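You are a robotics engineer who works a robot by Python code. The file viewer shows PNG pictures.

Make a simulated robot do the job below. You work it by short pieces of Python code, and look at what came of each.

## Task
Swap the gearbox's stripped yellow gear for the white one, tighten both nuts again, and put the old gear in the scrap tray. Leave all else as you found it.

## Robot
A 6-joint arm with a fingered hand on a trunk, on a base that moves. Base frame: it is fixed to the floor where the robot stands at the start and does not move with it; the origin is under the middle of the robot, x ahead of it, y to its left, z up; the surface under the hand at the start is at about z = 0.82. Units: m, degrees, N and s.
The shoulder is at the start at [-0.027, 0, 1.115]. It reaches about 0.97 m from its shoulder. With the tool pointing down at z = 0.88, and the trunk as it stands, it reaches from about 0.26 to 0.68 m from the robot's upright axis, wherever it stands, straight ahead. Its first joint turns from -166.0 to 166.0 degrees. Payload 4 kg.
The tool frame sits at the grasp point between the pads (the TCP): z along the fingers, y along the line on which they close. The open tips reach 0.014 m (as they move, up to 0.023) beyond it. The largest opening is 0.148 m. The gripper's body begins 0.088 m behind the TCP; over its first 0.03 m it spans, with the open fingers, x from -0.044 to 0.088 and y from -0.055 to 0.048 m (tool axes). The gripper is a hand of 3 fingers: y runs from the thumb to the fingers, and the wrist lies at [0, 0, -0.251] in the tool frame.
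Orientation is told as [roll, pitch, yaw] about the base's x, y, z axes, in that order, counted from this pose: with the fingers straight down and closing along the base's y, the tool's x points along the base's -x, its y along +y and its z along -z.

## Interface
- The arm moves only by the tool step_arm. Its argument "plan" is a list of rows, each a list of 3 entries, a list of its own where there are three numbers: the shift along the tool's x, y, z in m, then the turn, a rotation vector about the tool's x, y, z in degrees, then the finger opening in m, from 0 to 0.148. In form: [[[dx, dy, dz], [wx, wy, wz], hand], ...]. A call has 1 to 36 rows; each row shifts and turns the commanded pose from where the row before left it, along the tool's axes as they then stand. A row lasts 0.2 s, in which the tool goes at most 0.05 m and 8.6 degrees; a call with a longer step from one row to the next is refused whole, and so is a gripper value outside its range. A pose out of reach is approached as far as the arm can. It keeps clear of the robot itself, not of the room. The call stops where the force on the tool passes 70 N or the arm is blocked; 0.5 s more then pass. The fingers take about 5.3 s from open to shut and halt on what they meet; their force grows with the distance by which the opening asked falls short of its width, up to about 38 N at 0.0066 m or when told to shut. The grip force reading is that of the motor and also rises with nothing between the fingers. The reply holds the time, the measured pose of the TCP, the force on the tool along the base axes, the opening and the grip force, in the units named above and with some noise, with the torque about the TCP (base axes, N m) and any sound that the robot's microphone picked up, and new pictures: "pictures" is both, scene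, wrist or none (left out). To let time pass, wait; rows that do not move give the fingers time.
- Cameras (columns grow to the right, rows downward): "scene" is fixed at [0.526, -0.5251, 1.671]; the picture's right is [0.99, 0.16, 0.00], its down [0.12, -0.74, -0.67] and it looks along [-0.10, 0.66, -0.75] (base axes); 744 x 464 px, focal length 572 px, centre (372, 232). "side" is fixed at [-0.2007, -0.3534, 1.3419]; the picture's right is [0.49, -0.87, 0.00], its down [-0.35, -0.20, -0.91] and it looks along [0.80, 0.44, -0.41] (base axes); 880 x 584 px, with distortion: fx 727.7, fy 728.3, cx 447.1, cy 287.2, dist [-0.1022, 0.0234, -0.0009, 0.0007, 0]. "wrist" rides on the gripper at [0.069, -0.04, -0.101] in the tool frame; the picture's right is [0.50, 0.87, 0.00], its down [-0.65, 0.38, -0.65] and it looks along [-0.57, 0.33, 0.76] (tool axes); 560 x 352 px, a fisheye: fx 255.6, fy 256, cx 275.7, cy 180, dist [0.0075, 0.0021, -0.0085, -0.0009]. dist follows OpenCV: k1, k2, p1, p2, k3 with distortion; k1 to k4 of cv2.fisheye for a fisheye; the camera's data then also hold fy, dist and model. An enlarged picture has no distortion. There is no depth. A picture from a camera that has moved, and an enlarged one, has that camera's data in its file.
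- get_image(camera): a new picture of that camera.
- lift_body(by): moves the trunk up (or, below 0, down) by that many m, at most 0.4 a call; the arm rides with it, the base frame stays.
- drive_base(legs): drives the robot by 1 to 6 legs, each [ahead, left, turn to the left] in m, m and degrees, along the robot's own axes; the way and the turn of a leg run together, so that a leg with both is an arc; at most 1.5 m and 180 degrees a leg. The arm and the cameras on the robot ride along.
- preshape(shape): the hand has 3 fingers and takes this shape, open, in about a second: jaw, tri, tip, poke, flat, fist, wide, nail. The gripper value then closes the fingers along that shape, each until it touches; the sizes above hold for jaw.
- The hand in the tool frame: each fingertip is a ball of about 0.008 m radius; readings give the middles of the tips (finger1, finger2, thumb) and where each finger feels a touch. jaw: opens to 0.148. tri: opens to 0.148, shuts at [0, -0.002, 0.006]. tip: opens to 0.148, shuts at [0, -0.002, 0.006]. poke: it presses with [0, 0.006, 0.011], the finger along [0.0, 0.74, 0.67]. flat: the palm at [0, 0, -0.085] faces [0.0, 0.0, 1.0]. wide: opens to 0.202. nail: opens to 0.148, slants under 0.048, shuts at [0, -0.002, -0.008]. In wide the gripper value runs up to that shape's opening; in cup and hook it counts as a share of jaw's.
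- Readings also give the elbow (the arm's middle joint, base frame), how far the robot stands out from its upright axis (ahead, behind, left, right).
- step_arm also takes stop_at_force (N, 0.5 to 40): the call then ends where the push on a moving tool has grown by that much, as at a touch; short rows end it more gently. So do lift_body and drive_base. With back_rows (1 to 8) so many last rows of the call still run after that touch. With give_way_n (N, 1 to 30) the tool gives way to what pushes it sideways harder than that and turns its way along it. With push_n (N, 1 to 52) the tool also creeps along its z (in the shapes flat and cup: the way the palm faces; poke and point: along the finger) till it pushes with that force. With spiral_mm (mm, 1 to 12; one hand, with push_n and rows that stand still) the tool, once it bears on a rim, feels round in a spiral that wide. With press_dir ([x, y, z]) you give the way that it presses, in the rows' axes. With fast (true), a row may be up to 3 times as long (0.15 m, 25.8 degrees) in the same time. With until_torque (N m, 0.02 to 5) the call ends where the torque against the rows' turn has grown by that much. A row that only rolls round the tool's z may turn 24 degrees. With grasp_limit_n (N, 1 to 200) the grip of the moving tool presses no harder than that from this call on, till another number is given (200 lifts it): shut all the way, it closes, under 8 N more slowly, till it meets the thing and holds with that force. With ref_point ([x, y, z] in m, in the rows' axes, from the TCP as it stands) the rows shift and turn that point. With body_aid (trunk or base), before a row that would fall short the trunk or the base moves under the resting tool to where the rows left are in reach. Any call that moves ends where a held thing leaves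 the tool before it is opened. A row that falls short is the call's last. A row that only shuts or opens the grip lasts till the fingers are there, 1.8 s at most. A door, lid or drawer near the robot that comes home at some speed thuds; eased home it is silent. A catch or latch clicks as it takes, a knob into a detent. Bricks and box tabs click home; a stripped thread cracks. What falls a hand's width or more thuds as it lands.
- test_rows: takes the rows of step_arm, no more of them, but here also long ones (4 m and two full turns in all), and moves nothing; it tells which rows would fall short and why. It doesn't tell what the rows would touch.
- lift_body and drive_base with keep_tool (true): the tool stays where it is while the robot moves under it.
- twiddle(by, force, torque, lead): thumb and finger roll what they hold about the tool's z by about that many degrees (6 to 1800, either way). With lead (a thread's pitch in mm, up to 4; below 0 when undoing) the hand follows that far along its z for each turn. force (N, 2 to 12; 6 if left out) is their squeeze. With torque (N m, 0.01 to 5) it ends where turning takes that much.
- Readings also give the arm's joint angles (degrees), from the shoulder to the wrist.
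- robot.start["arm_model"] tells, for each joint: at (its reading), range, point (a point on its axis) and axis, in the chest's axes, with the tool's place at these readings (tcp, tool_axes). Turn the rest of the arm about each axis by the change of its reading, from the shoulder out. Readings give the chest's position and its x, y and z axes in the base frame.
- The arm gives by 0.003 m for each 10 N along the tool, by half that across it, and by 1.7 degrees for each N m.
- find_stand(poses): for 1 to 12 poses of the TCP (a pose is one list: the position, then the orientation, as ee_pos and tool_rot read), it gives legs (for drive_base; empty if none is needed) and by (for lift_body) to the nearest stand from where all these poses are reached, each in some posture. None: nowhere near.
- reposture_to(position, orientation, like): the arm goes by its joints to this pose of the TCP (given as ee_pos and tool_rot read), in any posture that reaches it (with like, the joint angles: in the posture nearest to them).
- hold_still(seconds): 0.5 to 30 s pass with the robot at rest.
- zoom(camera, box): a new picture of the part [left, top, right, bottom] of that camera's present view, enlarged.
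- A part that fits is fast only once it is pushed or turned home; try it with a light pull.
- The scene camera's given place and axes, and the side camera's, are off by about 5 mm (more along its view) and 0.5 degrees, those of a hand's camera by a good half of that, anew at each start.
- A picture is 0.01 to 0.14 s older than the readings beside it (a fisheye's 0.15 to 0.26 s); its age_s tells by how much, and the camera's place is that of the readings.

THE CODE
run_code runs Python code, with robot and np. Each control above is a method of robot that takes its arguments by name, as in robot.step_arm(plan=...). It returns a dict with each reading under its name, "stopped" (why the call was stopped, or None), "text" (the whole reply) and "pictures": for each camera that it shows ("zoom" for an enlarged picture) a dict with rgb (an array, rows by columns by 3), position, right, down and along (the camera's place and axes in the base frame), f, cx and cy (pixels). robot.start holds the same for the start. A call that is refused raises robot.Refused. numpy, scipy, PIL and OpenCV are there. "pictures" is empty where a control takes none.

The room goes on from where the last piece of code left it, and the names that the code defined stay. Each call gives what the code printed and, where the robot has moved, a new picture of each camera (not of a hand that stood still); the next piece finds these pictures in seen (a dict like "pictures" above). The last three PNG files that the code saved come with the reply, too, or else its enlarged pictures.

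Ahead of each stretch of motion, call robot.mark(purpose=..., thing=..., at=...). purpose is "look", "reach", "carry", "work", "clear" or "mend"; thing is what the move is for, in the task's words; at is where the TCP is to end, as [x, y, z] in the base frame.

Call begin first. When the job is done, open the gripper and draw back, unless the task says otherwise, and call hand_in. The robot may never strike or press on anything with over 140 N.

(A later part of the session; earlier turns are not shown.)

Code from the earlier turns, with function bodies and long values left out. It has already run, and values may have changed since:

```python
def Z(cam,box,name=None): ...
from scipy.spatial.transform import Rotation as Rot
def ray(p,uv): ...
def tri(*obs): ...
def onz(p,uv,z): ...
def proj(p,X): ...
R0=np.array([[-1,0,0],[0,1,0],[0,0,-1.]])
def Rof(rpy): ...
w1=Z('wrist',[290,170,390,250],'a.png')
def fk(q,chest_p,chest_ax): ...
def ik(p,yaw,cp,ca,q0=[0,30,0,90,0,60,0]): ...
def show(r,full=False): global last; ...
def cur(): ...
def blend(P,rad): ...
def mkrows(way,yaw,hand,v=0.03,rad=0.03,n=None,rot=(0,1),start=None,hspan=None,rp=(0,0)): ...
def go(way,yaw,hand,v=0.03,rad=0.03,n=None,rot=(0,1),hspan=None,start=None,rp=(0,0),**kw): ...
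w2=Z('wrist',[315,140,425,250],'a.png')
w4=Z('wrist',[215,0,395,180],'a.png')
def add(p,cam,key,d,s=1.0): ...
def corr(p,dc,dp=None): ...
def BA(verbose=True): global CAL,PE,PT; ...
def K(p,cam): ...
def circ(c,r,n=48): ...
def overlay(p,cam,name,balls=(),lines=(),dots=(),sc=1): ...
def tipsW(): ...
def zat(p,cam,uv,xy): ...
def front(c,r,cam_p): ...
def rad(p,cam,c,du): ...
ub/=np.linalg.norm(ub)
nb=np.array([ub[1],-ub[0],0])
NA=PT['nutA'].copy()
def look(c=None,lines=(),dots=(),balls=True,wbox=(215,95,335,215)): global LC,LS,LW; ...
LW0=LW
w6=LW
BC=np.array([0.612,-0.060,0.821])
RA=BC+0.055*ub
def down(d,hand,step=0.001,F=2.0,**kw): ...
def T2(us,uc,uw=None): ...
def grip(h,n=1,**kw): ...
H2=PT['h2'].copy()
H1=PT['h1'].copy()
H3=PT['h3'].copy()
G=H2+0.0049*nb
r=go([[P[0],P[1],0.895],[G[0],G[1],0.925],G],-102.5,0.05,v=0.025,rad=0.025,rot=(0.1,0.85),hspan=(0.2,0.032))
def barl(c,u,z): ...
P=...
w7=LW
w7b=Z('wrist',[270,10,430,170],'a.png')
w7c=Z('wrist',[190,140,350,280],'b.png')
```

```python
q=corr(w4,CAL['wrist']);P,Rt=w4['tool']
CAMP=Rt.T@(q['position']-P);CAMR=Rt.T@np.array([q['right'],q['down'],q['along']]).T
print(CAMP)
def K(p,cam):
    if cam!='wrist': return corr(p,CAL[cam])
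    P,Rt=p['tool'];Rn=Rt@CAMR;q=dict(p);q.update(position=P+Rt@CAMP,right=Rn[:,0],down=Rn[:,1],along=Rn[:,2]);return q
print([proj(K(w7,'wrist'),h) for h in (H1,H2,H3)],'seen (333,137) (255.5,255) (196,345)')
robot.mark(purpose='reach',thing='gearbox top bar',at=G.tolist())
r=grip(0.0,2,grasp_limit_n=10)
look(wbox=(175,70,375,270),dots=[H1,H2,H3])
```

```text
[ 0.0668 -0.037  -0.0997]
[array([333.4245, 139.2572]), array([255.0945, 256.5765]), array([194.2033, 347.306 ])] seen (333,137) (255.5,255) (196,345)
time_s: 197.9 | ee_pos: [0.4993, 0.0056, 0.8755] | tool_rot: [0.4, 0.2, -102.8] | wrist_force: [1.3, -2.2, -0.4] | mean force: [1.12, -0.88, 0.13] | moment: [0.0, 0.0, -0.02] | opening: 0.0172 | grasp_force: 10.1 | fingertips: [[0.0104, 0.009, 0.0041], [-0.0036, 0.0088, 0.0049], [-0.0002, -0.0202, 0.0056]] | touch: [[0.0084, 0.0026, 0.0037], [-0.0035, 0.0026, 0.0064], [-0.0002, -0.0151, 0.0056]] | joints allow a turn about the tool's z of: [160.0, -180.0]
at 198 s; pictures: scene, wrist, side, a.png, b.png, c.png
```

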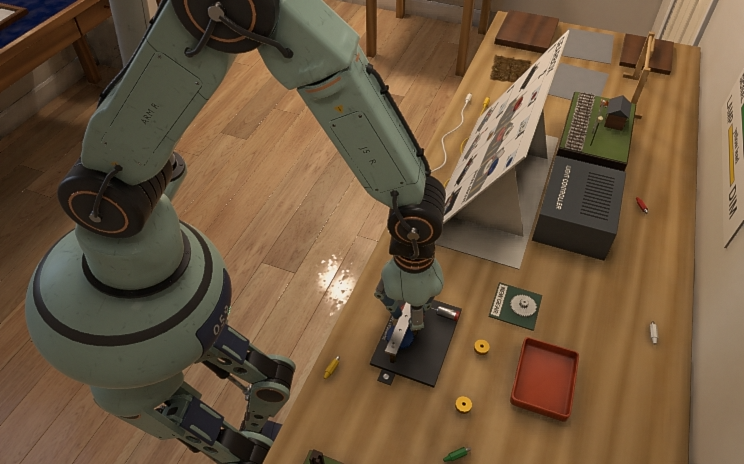

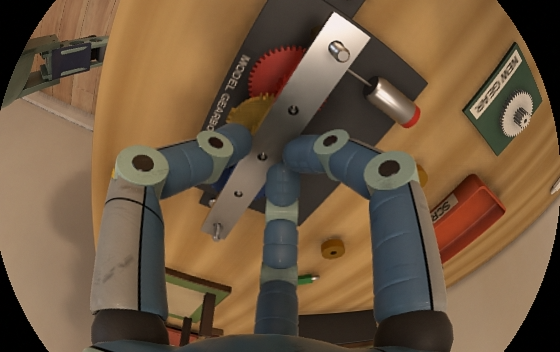

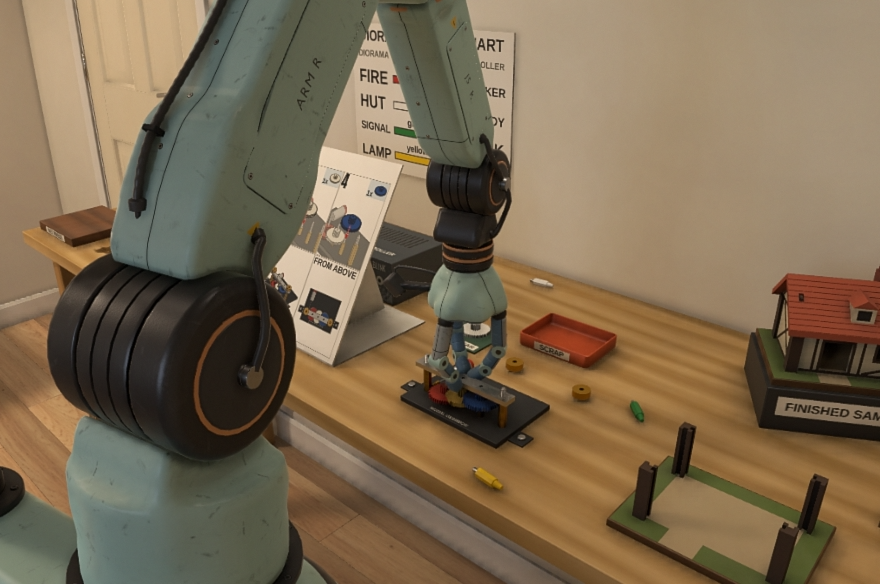

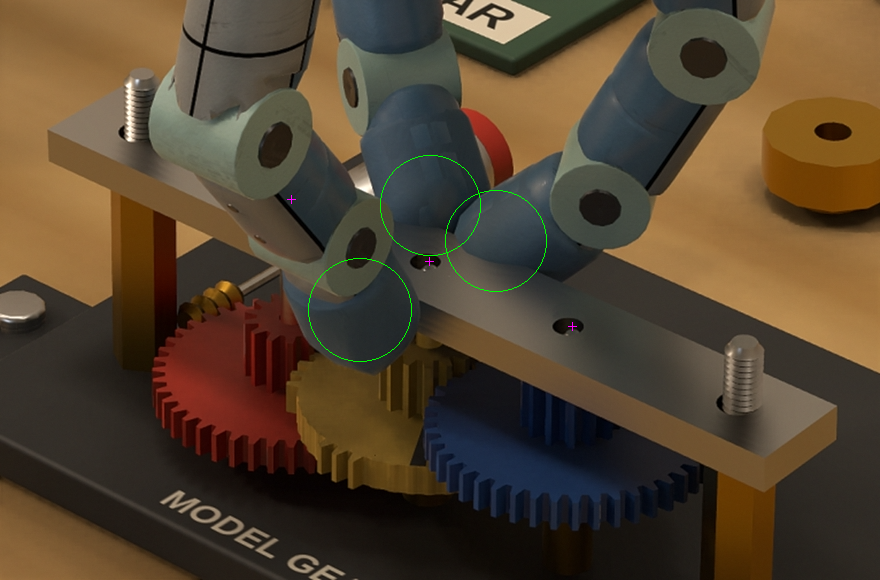

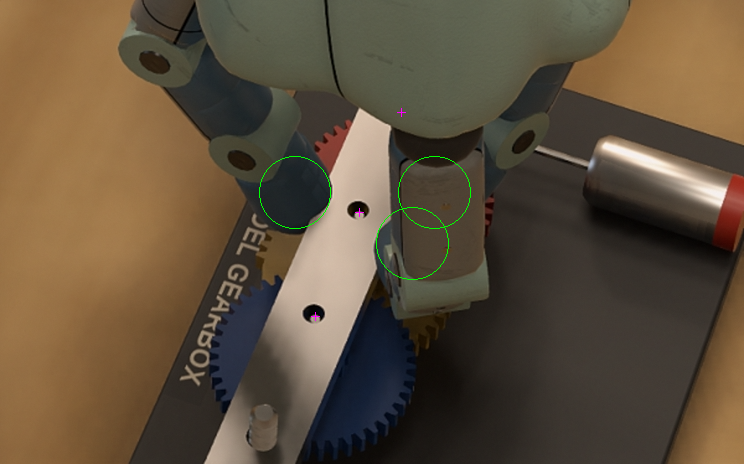

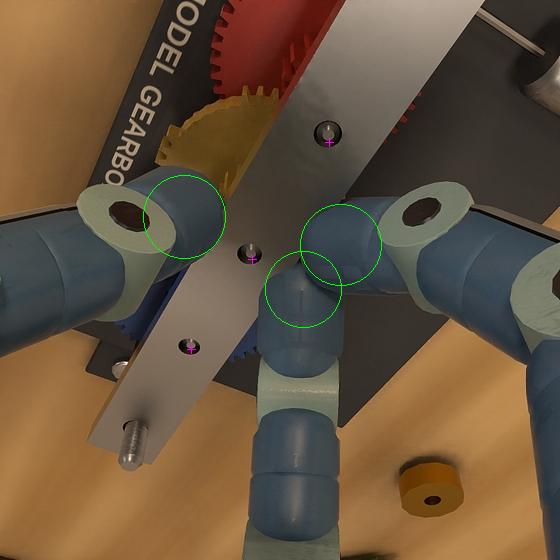

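```python
P,_=cur();BAR_pick=cur();wBar0=LW
def rel(d,hand,n,dyaw=0,**kw):
    _,R=cur();rows=[]
    for k in range(n):
        rows.append([(R.T@np.array(d,float)/n).tolist(),(R.T@np.array([0,0,dyaw/n])).tolist(),hand]);R=Rot.from_euler('z',dyaw/n,degrees=True).as_matrix()@R
    return show(robot.step_arm(plan=rows,**kw))
robot.mark(purpose='carry',thing='gearbox top bar',at=[BC[0]+0.005,BC[1]-0.001,0.843])
r=rel([0,0,0.026],0.0,10,stop_at_force=6)
look(wbox=(175,40,395,260),dots=[H1,H2,H3],balls=False)
```

```text
time_s: 200.8 | ee_pos: [0.4994, 0.0068, 0.8981] | tool_rot: [0.4, 0.2, -102.9] | wrist_force: [0.7, -0.5, -3.0] | moment: [0.03, -0.03, -0.03] | opening: 0.0184 | grasp_force: 10.1 | fingertips: [[0.0121, 0.0059, 0.003], [-0.0045, 0.006, 0.0064], [0.0002, -0.0222, 0.0067]] | touch: [[0.012, 0.0009, 0.0111], [-0.0044, 0.0012, 0.0059], [0.0004, -0.0169, 0.0064]] | joints allow a turn about the tool's z of: [160.0, -180.0] | stopped in row 10: the force on the tool changed by as much as was asked; the commanded pose now lies on the row's line, as far along as the tool got
at 201 s; pictures: scene, wrist, side, a.png, b.png, c.png
```

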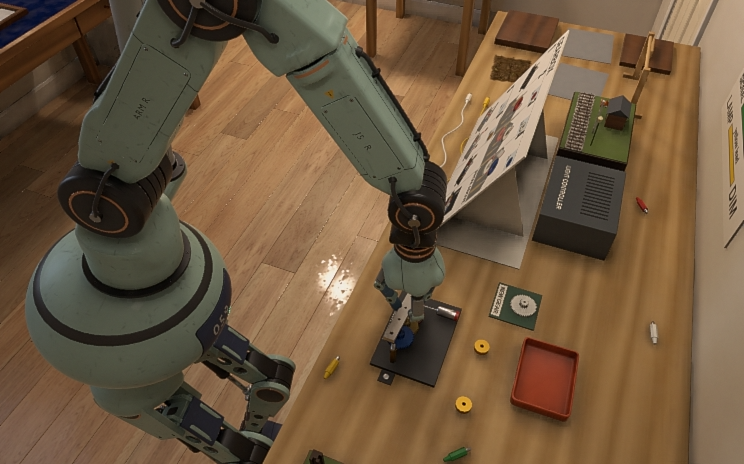

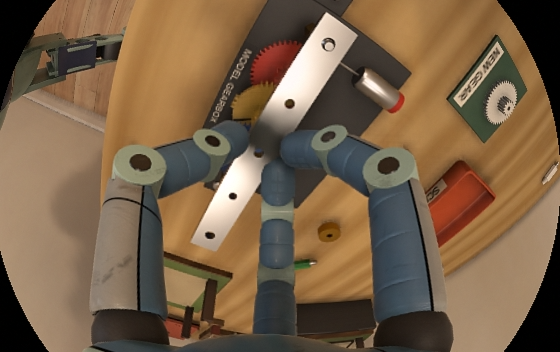

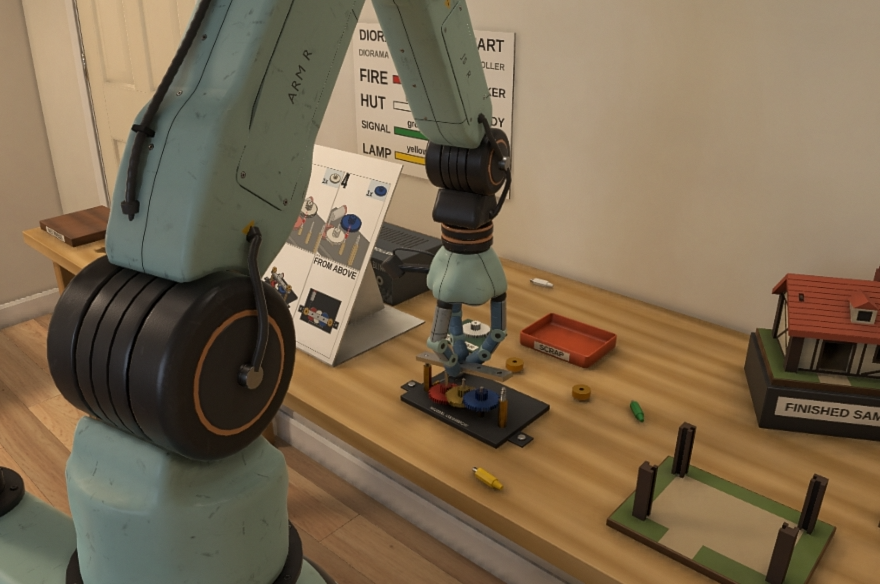

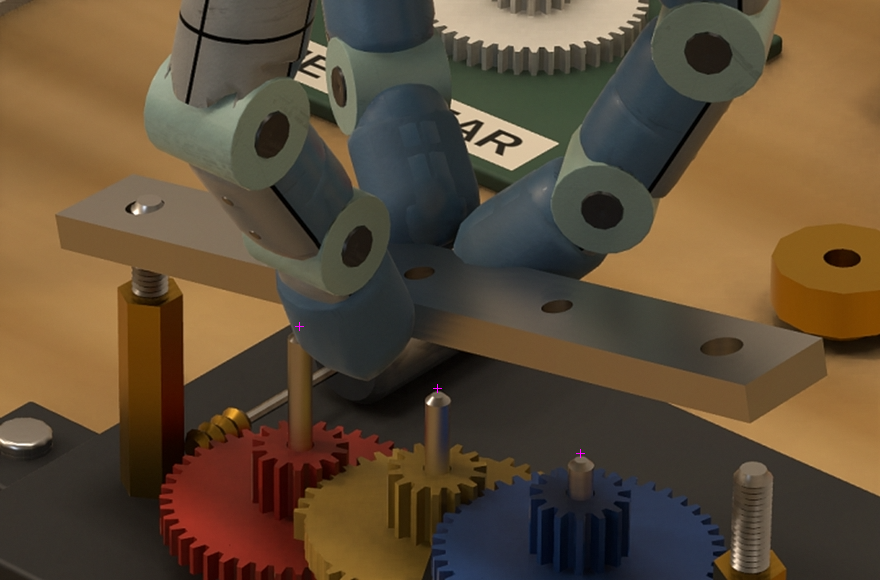

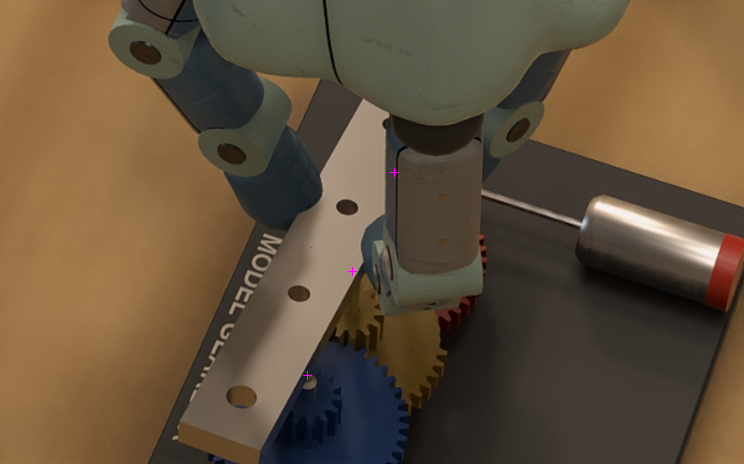

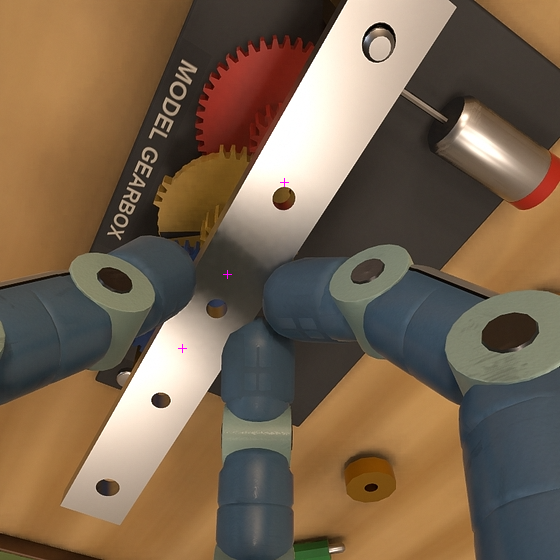

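```python
hb=T2((722,346),(242,396),(107,487));h3_=T2((557,306),(299,293),(161,400));h2_=T2((420,273),(347,207),(217,308))
print(hb,h3_,h2_)
ha=tri((K(LS,'side'),(145,207)),(K(LW,'wrist'),(378.5,42)));print(ha,NA)
d=ha[0]-hb[0];print('len',np.linalg.norm(d),'tilt',np.degrees(np.arcsin(d[2]/np.linalg.norm(d))),'az',np.degrees(np.arctan2(d[1],d[0])))
e1=T2((747,387),(179,426),(62,506));e2=T2((822,338),(259,451),(119,524));print(e1,e2)
sA=Z('side',[400,335,460,375],'a.png')
sB=Z('side',[435,345,495,385],'b.png')
wz=Z('wrist',[225,105,325,205],'c.png')
```

```text
(array([ 0.4767, -0.0508,  0.9049]), [0.39, 0.34, 0.61]) (array([ 0.4849, -0.0195,  0.8986]), [0.4, 0.16, 0.5]) (array([0.4922, 0.0081, 0.8929]), [0.56, 0.1, 0.61])
(array([0.5074, 0.0671, 0.8812]), [0.77, 0.77]) [0.5079 0.0658 0.8848]
len 0.12411682574054159 tilt -11.032914937986959 az 75.41925720010266
(array([ 0.4652, -0.0606,  0.9067]), [0.33, 0.28, 0.19]) (array([ 0.4823, -0.0645,  0.9072]), [0.41, 0.19, 0.53])
at 201 s; pictures: a.png, b.png, c.png
```

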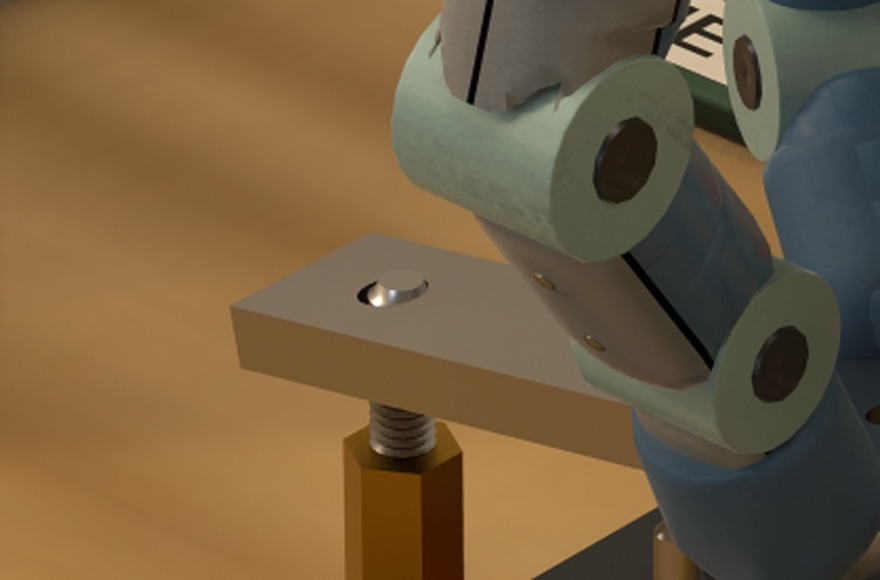

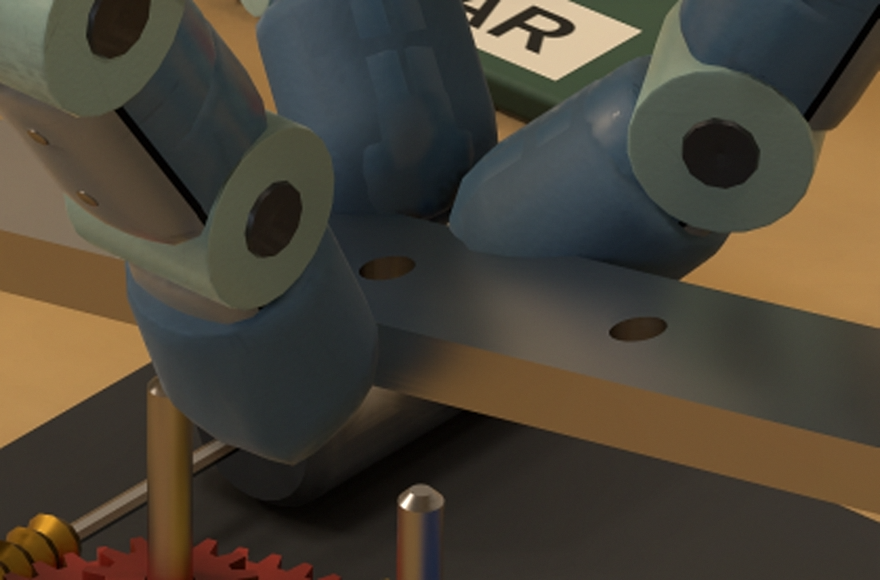

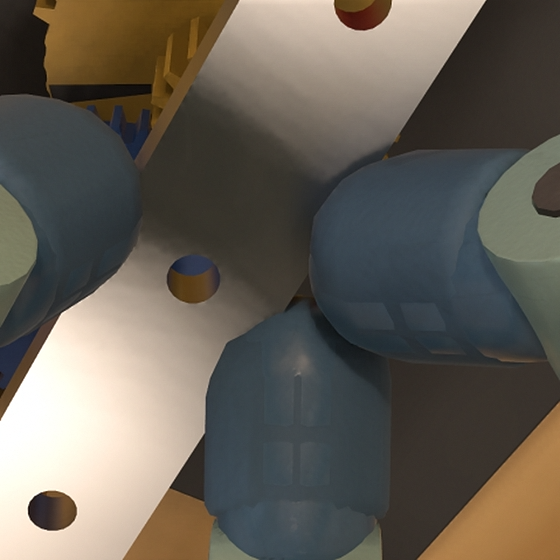

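```python
def steps(lst,hand,**kw):
    _,R=cur();rows=[]
    for d,w in lst:
        rows.append([(R.T@np.array(d,float)).tolist(),(R.T@np.array(w,float)).tolist(),hand]);R=Rot.from_rotvec(np.radians(w)).as_matrix()@R
    return show(robot.step_arm(plan=rows,**kw))
ez=np.array([0,0,1.])
P,_=cur()
robot.mark(purpose='mend',thing='gearbox top bar',at=(P-0.003*ub).tolist())
dz=[-0.001,-0.0005,0,0,0,0.0003,0.0005,0.0007]
r=steps([(-0.00022*ub+z*ez,1.4*nb) for z in dz],0.0,ref_point=[0,0,0.0064],stop_at_force=8)
look(wbox=(175,40,395,260),dots=[H1,H2,H3],balls=False)
```

```text
time_s: 202.8 | ee_pos: [0.4995, 0.0036, 0.8968] | tool_rot: [0.0, 11.3, -103.1] | wrist_force: [1.9, 2.1, -1.3] | moment: [-0.01, -0.02, -0.07] | opening: 0.0184 | grasp_force: 9.7 | fingertips: [[0.012, 0.0075, 0.0042], [-0.0045, 0.0063, 0.0054], [0.0002, -0.0222, 0.0067]] | touch: [[0.0124, 0.0013, 0.0124], [-0.004, 0.001, 0.0053], [0.0003, -0.0175, 0.0063]] | joints allow a turn about the tool's z of: [180.0, -150.0]
at 203 s; pictures: scene, wrist, side, a.png, b.png, c.png
```

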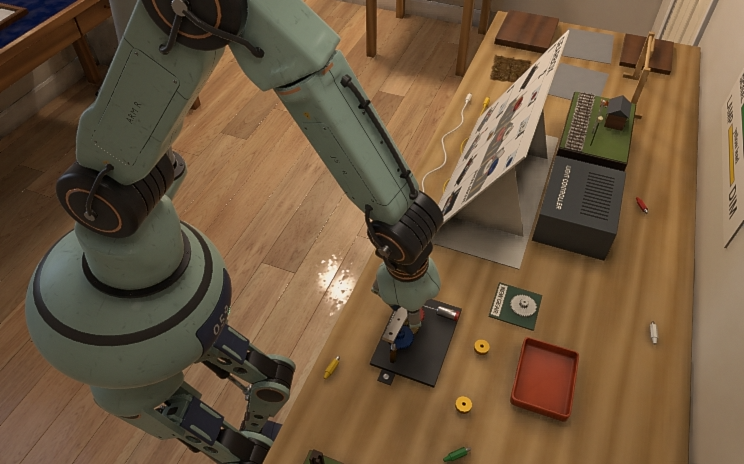

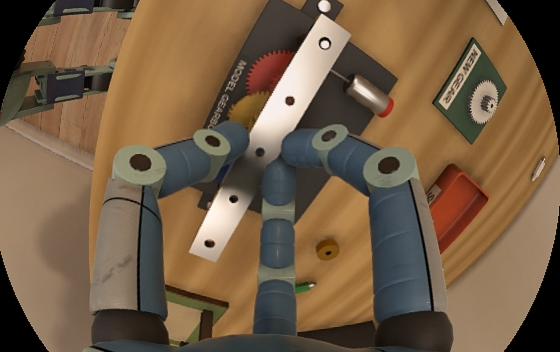

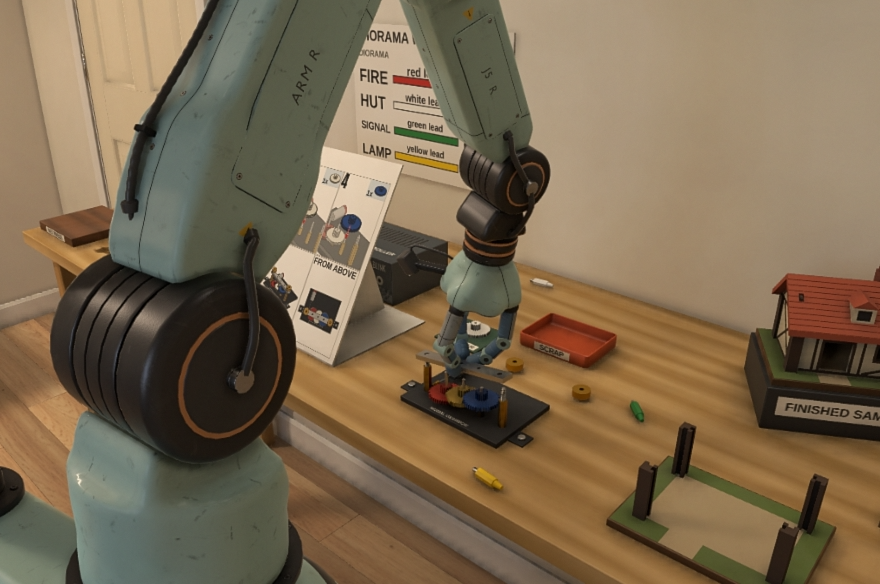

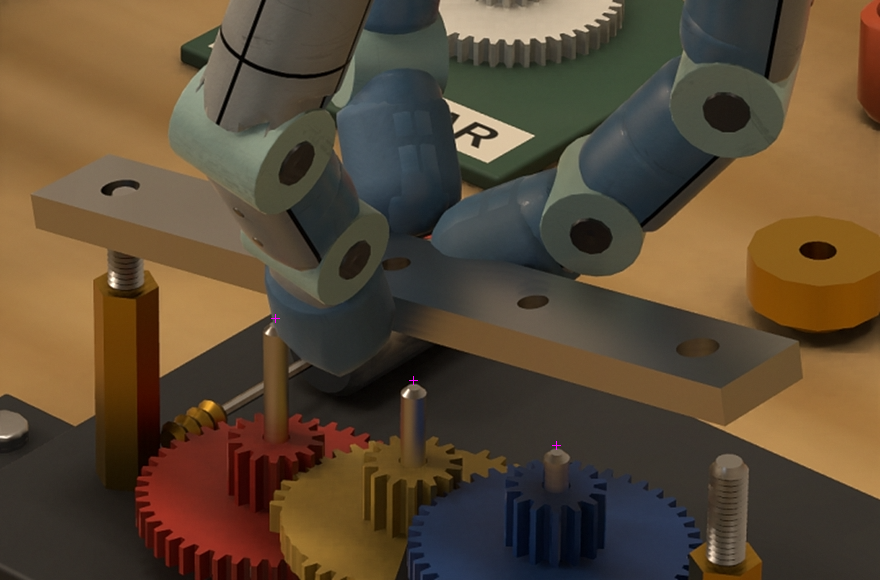

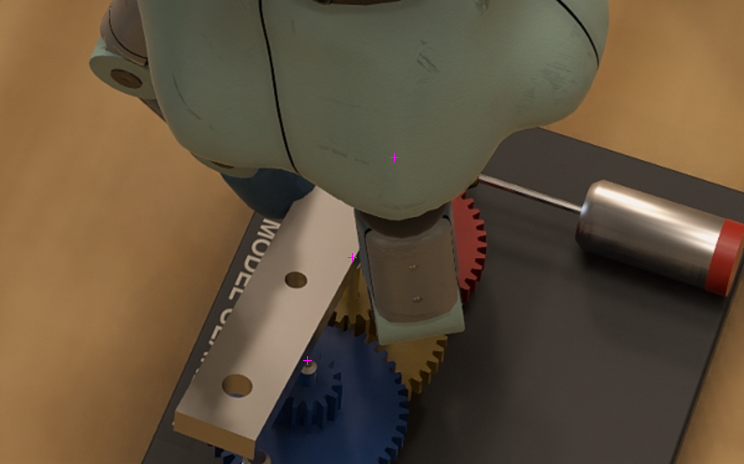

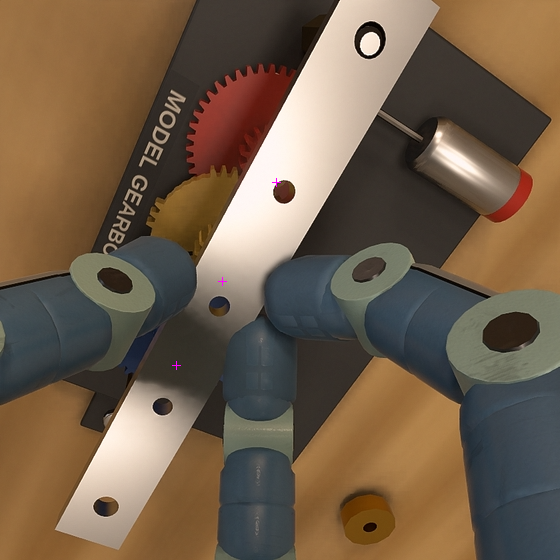

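```python
hb=T2((698,347),(237,385),(106,506));h3_=T2((533,302),(296,279.5),(163,406.5))
ha=tri((K(LS,'side'),(120.5,187.5)),(K(LW,'wrist'),(370,39)));print(hb,h3_,ha)
d=ha[0]-hb[0];print('len',np.linalg.norm(d),'tilt',np.degrees(np.arcsin(d[2]/np.linalg.norm(d))),'az',np.degrees(np.arctan2(d[1],d[0])))
r=show(robot.hold_still(seconds=1.0))
F=np.array(r['mean force']);print('ub',F@ub,'nb',F@nb)
```

```text
(array([ 0.4766, -0.0506,  0.903 ]), [0.89, 0.59, 0.74]) (array([ 0.4848, -0.0196,  0.8982]), [0.35, 0.32, 0.31]) (array([0.5083, 0.0671, 0.8831]), [0.22, 0.22])
len 0.12348261139506238 tilt -9.269693866353704 az 74.89267857823197
time_s: 203.8 | ee_pos: [0.4994, 0.0037, 0.8968] | tool_rot: [0.0, 11.3, -103.1] | wrist_force: [1.3, 2.3, -1.5] | mean force: [1.46, 2.58, -1.72] | moment: [-0.01, -0.02, -0.12] | opening: 0.0184 | grasp_force: 10.5 | fingertips: [[0.012, 0.0075, 0.0042], [-0.0045, 0.0063, 0.0054], [0.0002, -0.0222, 0.0067]] | touch: [[0.0123, 0.0006, 0.0116], [-0.0039, 0.0008, 0.0047], [-0.0006, -0.0169, 0.0063]]
ub 2.834582490548741 nb 0.8678376024778465
at 204 s; pictures: scene, wrist, side
```

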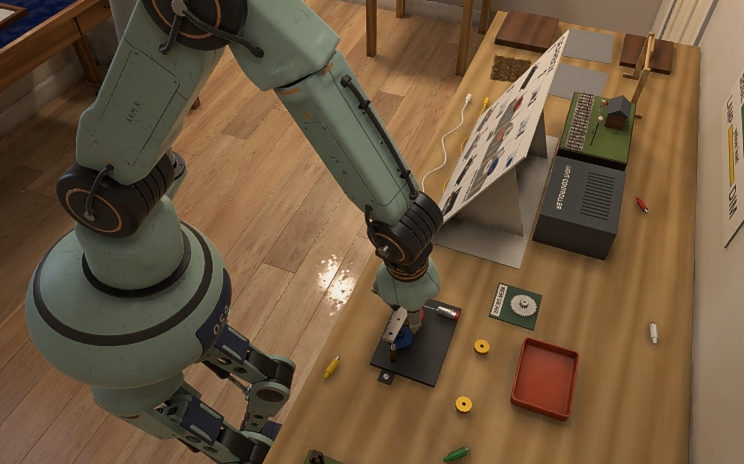

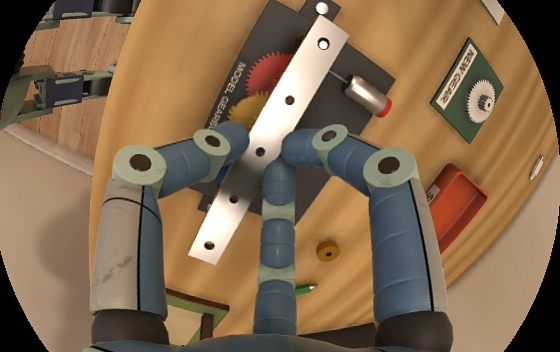

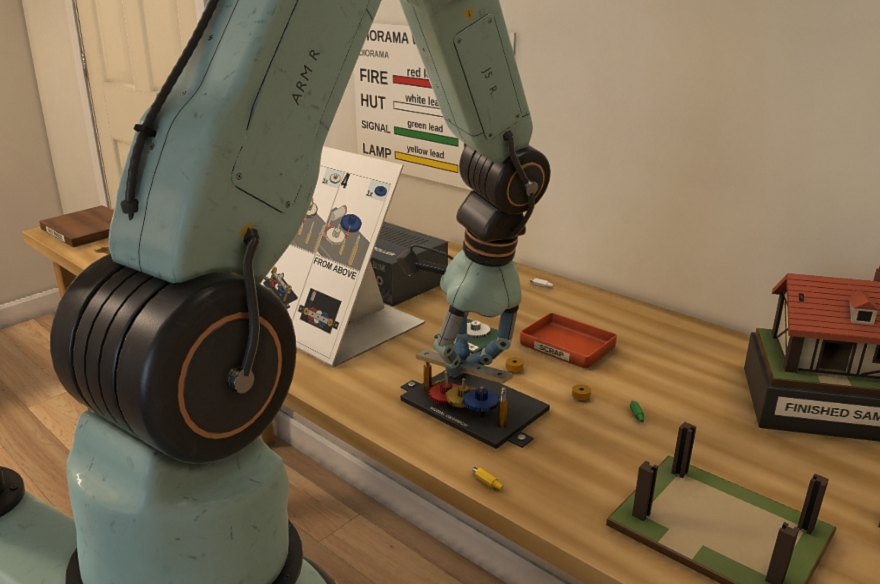

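```python
r=steps([(0.0005*ub+0.0005*nb,np.zeros(3))]*3+[(np.zeros(3),np.zeros(3))]*2,0.0)
F=np.array(r['mean force']);print('ub',F@ub,'nb',F@nb)
look(wbox=(175,40,395,260),dots=[H1,H2,H3],balls=False)
```

```text
time_s: 204.8 | ee_pos: [0.5009, 0.0034, 0.8979] | tool_rot: [0.0, 11.2, -103.0] | wrist_force: [0.3, -0.3, -0.6] | mean force: [0.95, 0.16, -0.93] | moment: [-0.03, -0.01, -0.07] | opening: 0.0185 | grasp_force: 9.7 | fingertips: [[0.0122, 0.0061, 0.0033], [-0.0045, 0.0063, 0.0054], [0.0002, -0.0222, 0.0067]] | touch: [[0.0121, 0.0013, 0.0117], [-0.0035, 0.0007, 0.0045], [0.0001, -0.0166, 0.006]] | joints allow a turn about the tool's z of: [180.0, -160.0]
ub 0.3615542178829366 nb 0.8929605520576247
at 205 s; pictures: scene, wrist, side, a.png, b.png, c.png
```

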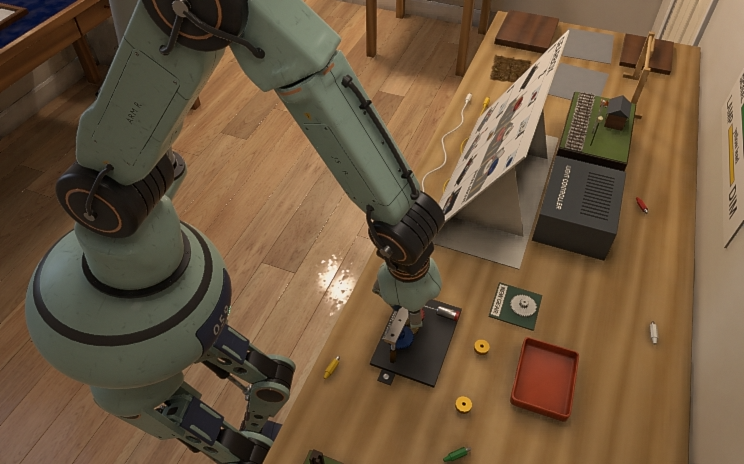

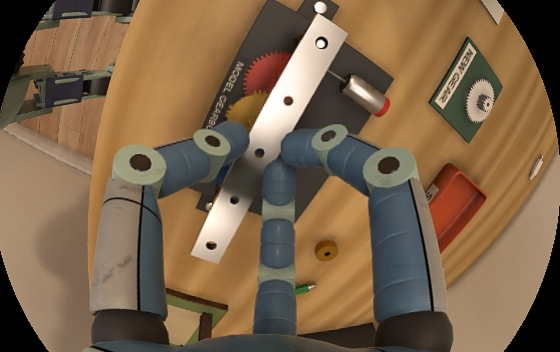

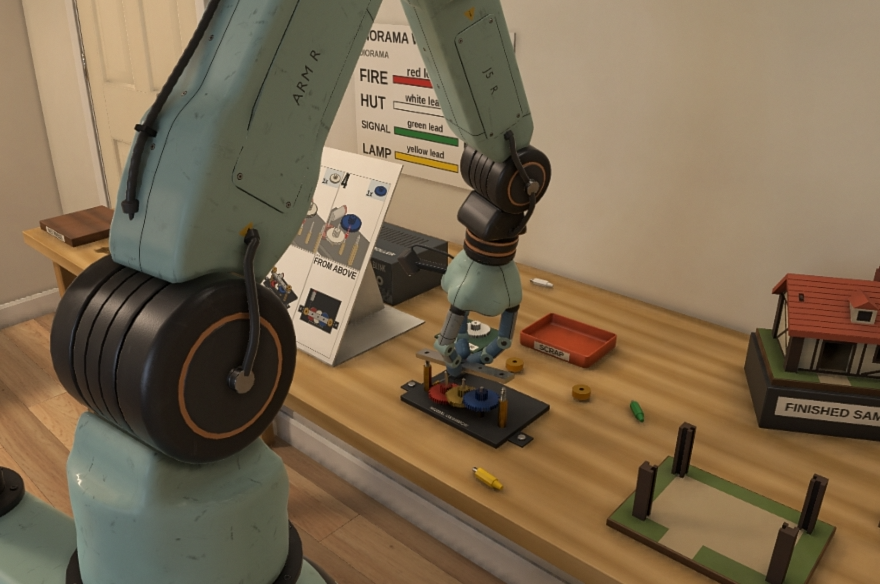

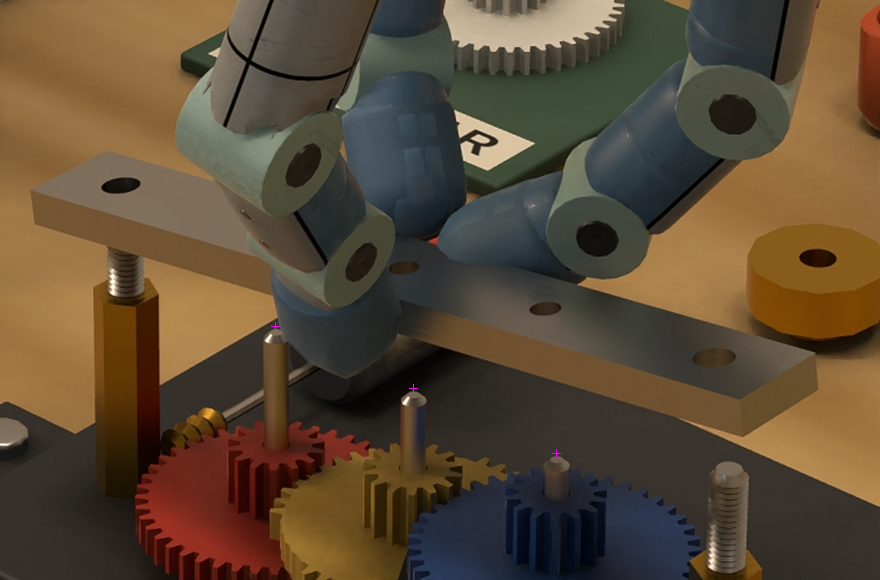

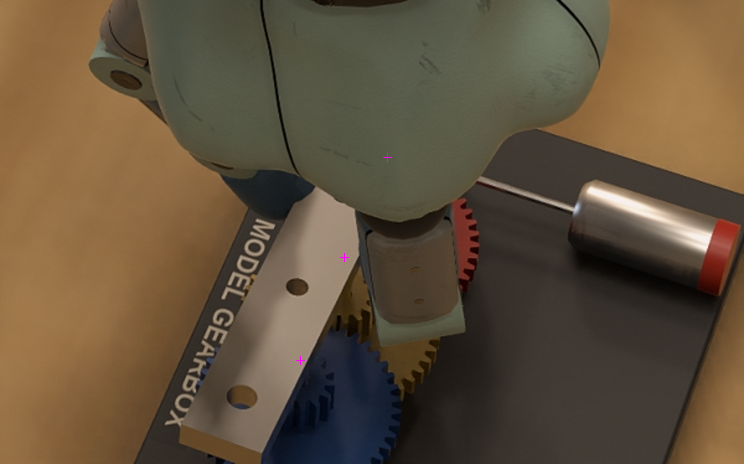

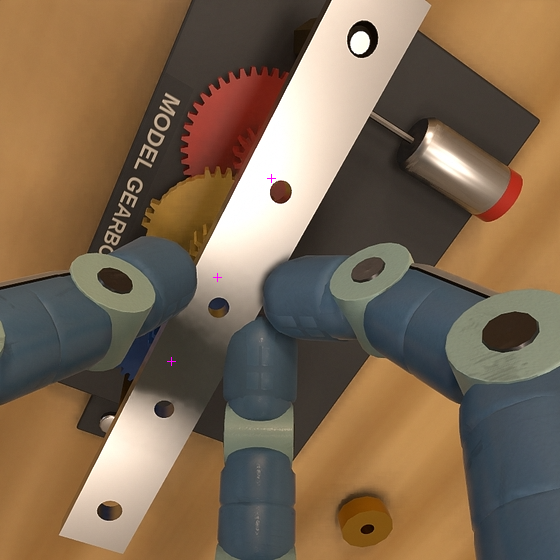

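```python
z3=np.zeros(3)
r=steps([(0.001*nb,z3),(0.001*nb+0.0005*ez,z3),(0.0007*nb+0.001*ez,z3)]+[(0.0015*ez,z3)]*4+[(z3,z3)]*2,0.0,stop_at_force=3.5)
look(wbox=(175,40,395,260),dots=[H1,H2,H3],balls=False)
```

```text
time_s: 206.8 | ee_pos: [0.5027, 0.0028, 0.9056] | tool_rot: [0.0, 11.3, -102.9] | wrist_force: [-0.8, 0.4, 0.2] | mean force: [0.22, -0.02, -0.3] | moment: [-0.02, 0.01, 0.0] | opening: 0.0171 | grasp_force: 10.1 | fingertips: [[0.0125, 0.0055, 0.0043], [-0.0052, 0.0071, 0.0056], [0.0002, -0.0222, 0.0067]] | touch: [[0.0116, 0.0008, 0.012], [-0.0042, 0.001, 0.0072], [-0.0007, -0.0173, 0.0064]] | joints allow a turn about the tool's z of: [180.0, -160.0]
at 207 s; pictures: scene, wrist, side, a.png, b.png, c.png
```

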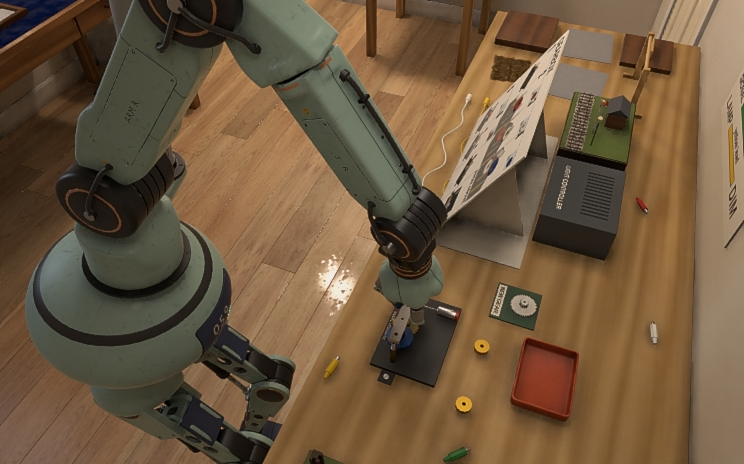

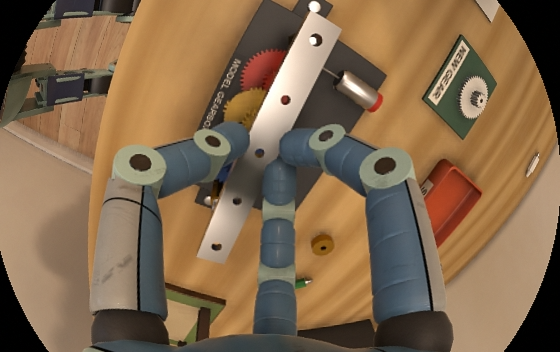

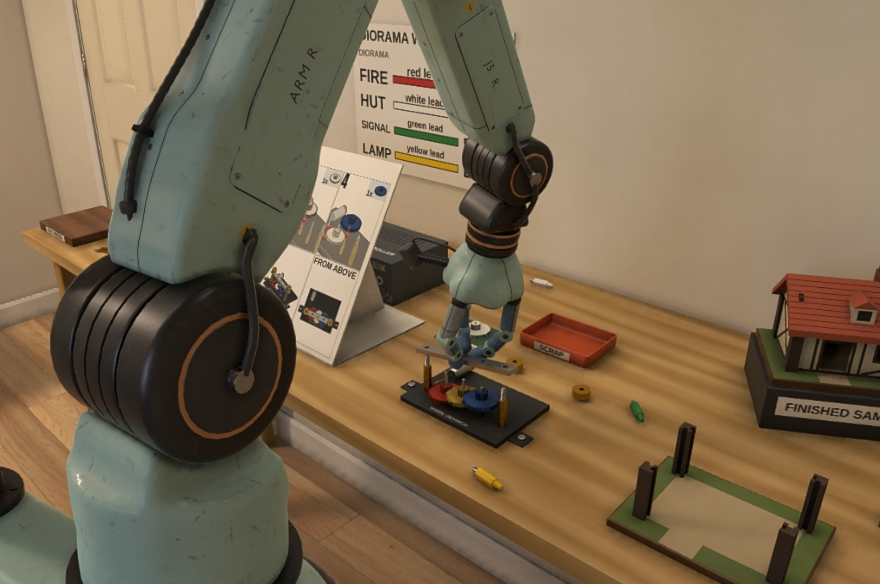

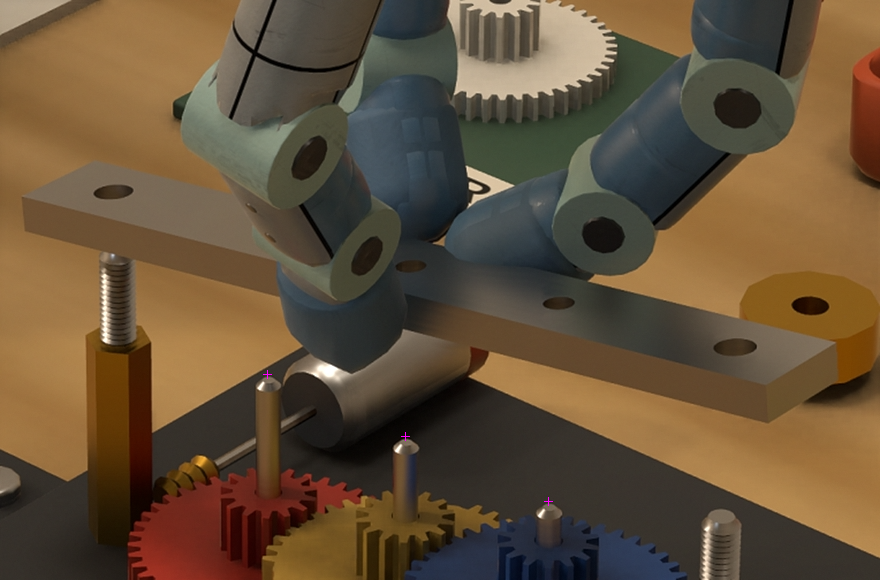

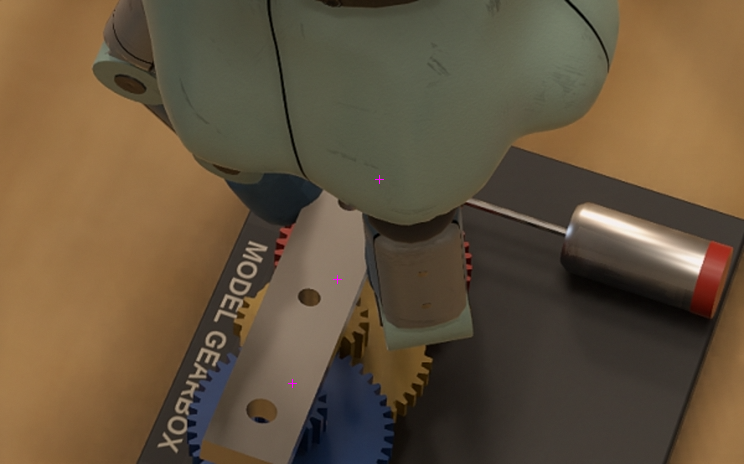

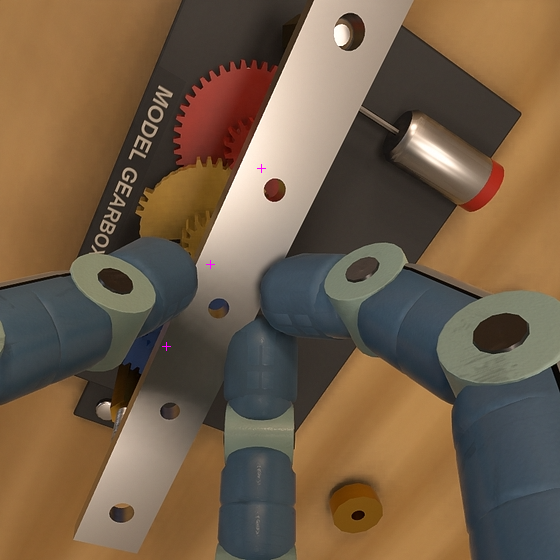

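```python
hb=T2((735,347),(262,411),(121.5,513));h3_=T2((558.5,303),(309.5,297),(170,411))
ha=tri((K(LS,'side'),(113,191.5)),(K(LW,'wrist'),(349,32)));h2_=tri((K(LS,'side'),(411,266.5)),(K(LW,'wrist'),(218.5,308)));print(hb,h3_,h2_,ha)
d=ha[0]-hb[0];print('len',np.linalg.norm(d),'tilt',np.degrees(np.arcsin(d[2]/np.linalg.norm(d))),'az',np.degrees(np.arctan2(d[1],d[0])))
e1=T2((767,384),(203,440),(74,539));e2=tri((K(LS,'side'),(836,343)),(K(LW,'wrist'),(136,553)));print(e1,e2)
barW=LW
sn=Z('side',[490,340,610,420],'a.png');cn=Z('scene',[410,335,534,415],'b.png')
```

```text
(array([ 0.4846, -0.0544,  0.9099]), [0.26, 0.08, 0.31]) (array([ 0.4905, -0.0223,  0.9055]), [0.26, 0.12, 0.34]) (array([0.4956, 0.0058, 0.9017]), [0.36, 0.36]) (array([0.5063, 0.0659, 0.8939]), [0.35, 0.35])
len 0.1233052350555148 tilt -7.442792487201432 az 79.76699184478046
(array([ 0.4739, -0.0643,  0.9118]), [0.39, 0.09, 0.35]) (array([ 0.491 , -0.0678,  0.911 ]), [0.37, 0.37])
at 207 s; pictures: a.png, b.png
```

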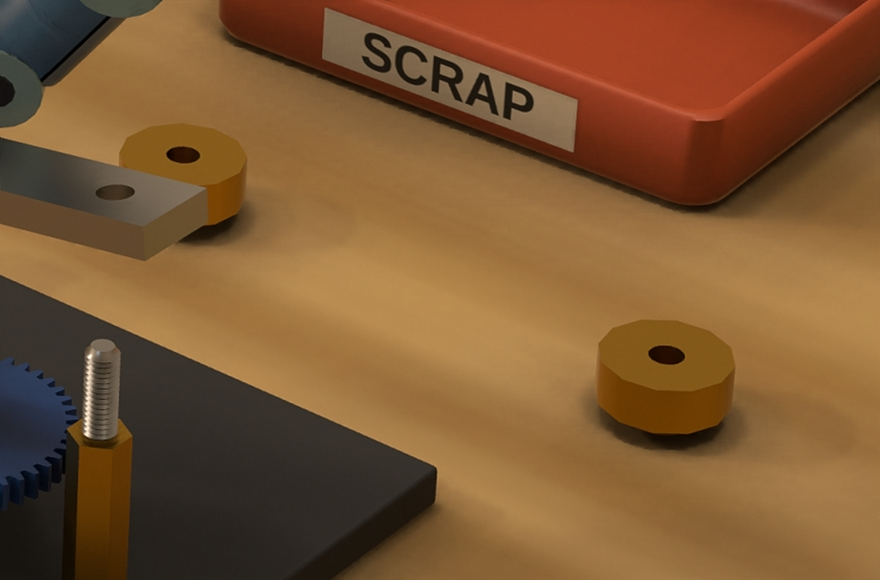

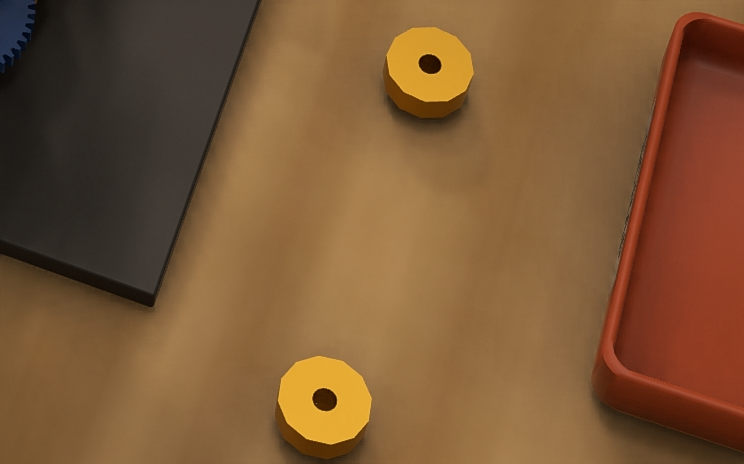

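```python
nA=tri((K(sn,'side'),(183,155)),(K(cn,'scene'),(430,64)));nB=tri((K(sn,'side'),(666.5,355)),(K(cn,'scene'),(324.5,399.5)));print(nA,nB)
nA,nB=nA[0],nB[0]
def frame(u,n):
    u=u/np.linalg.norm(u);n=n-u*(n@u);n/=np.linalg.norm(n);return np.array([n,u,np.cross(n,u)]).T
def rpy(R): return Rot.from_matrix(R@R0.T).as_euler('xyz',degrees=True)
Fb=frame(d,e2[0]-e1[0]);ob=(ha[0]+hb[0])/2
un_=nA-nB;un_[2]=0;un_/=np.linalg.norm(un_);Ft=frame(un_,nb);ot=(nA+nB)/2+[0,0,0.006+0.006]
P,Rt=cur();Q=Ft@Fb.T;Pg=ot+Q@(P-ob);Rg=Q@Rt;e=rpy(Rg);print(Pg,e)
robot.mark(purpose='carry',thing='gearbox top bar',at=(Pg-0.006*ez).tolist())
r=go([P+0.014*ez,[Pg[0]-0.02,Pg[1]+0.01,0.905],[Pg[0],Pg[1],0.875],Pg],e[2],0.0,v=0.016,rad=0.015,rot=(0.05,0.8),rp=e[:2])
look(wbox=(175,40,395,260),balls=False)
```

```text
(array([ 0.6244, -0.0072,  0.8337]), [0.02, 0.02]) (array([ 0.6002, -0.1145,  0.8338]), [0.03, 0.03])
[ 0.6191 -0.0645  0.8496] [   2.7254   18.8501 -104.4852]
time_s: 210.7 | ee_pos: [0.6206, -0.0623, 0.8522] | tool_rot: [2.9, 18.8, -104.2] | wrist_force: [-0.6, -0.8, -0.8] | moment: [-0.01, -0.02, -0.01] | opening: 0.0171 | grasp_force: 10.1 | fingertips: [[0.0125, 0.0055, 0.0043], [-0.0052, 0.0071, 0.0056], [0.0002, -0.0222, 0.0067]] | touch: [[0.0118, -0.0006, 0.0122], [-0.0047, 0.0007, 0.0068], [0.0005, -0.017, 0.0072]] | joints allow a turn about the tool's z of: [200.0, -140.0]
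at 211 s; pictures: scene, wrist, side, a.png, b.png, c.png
```

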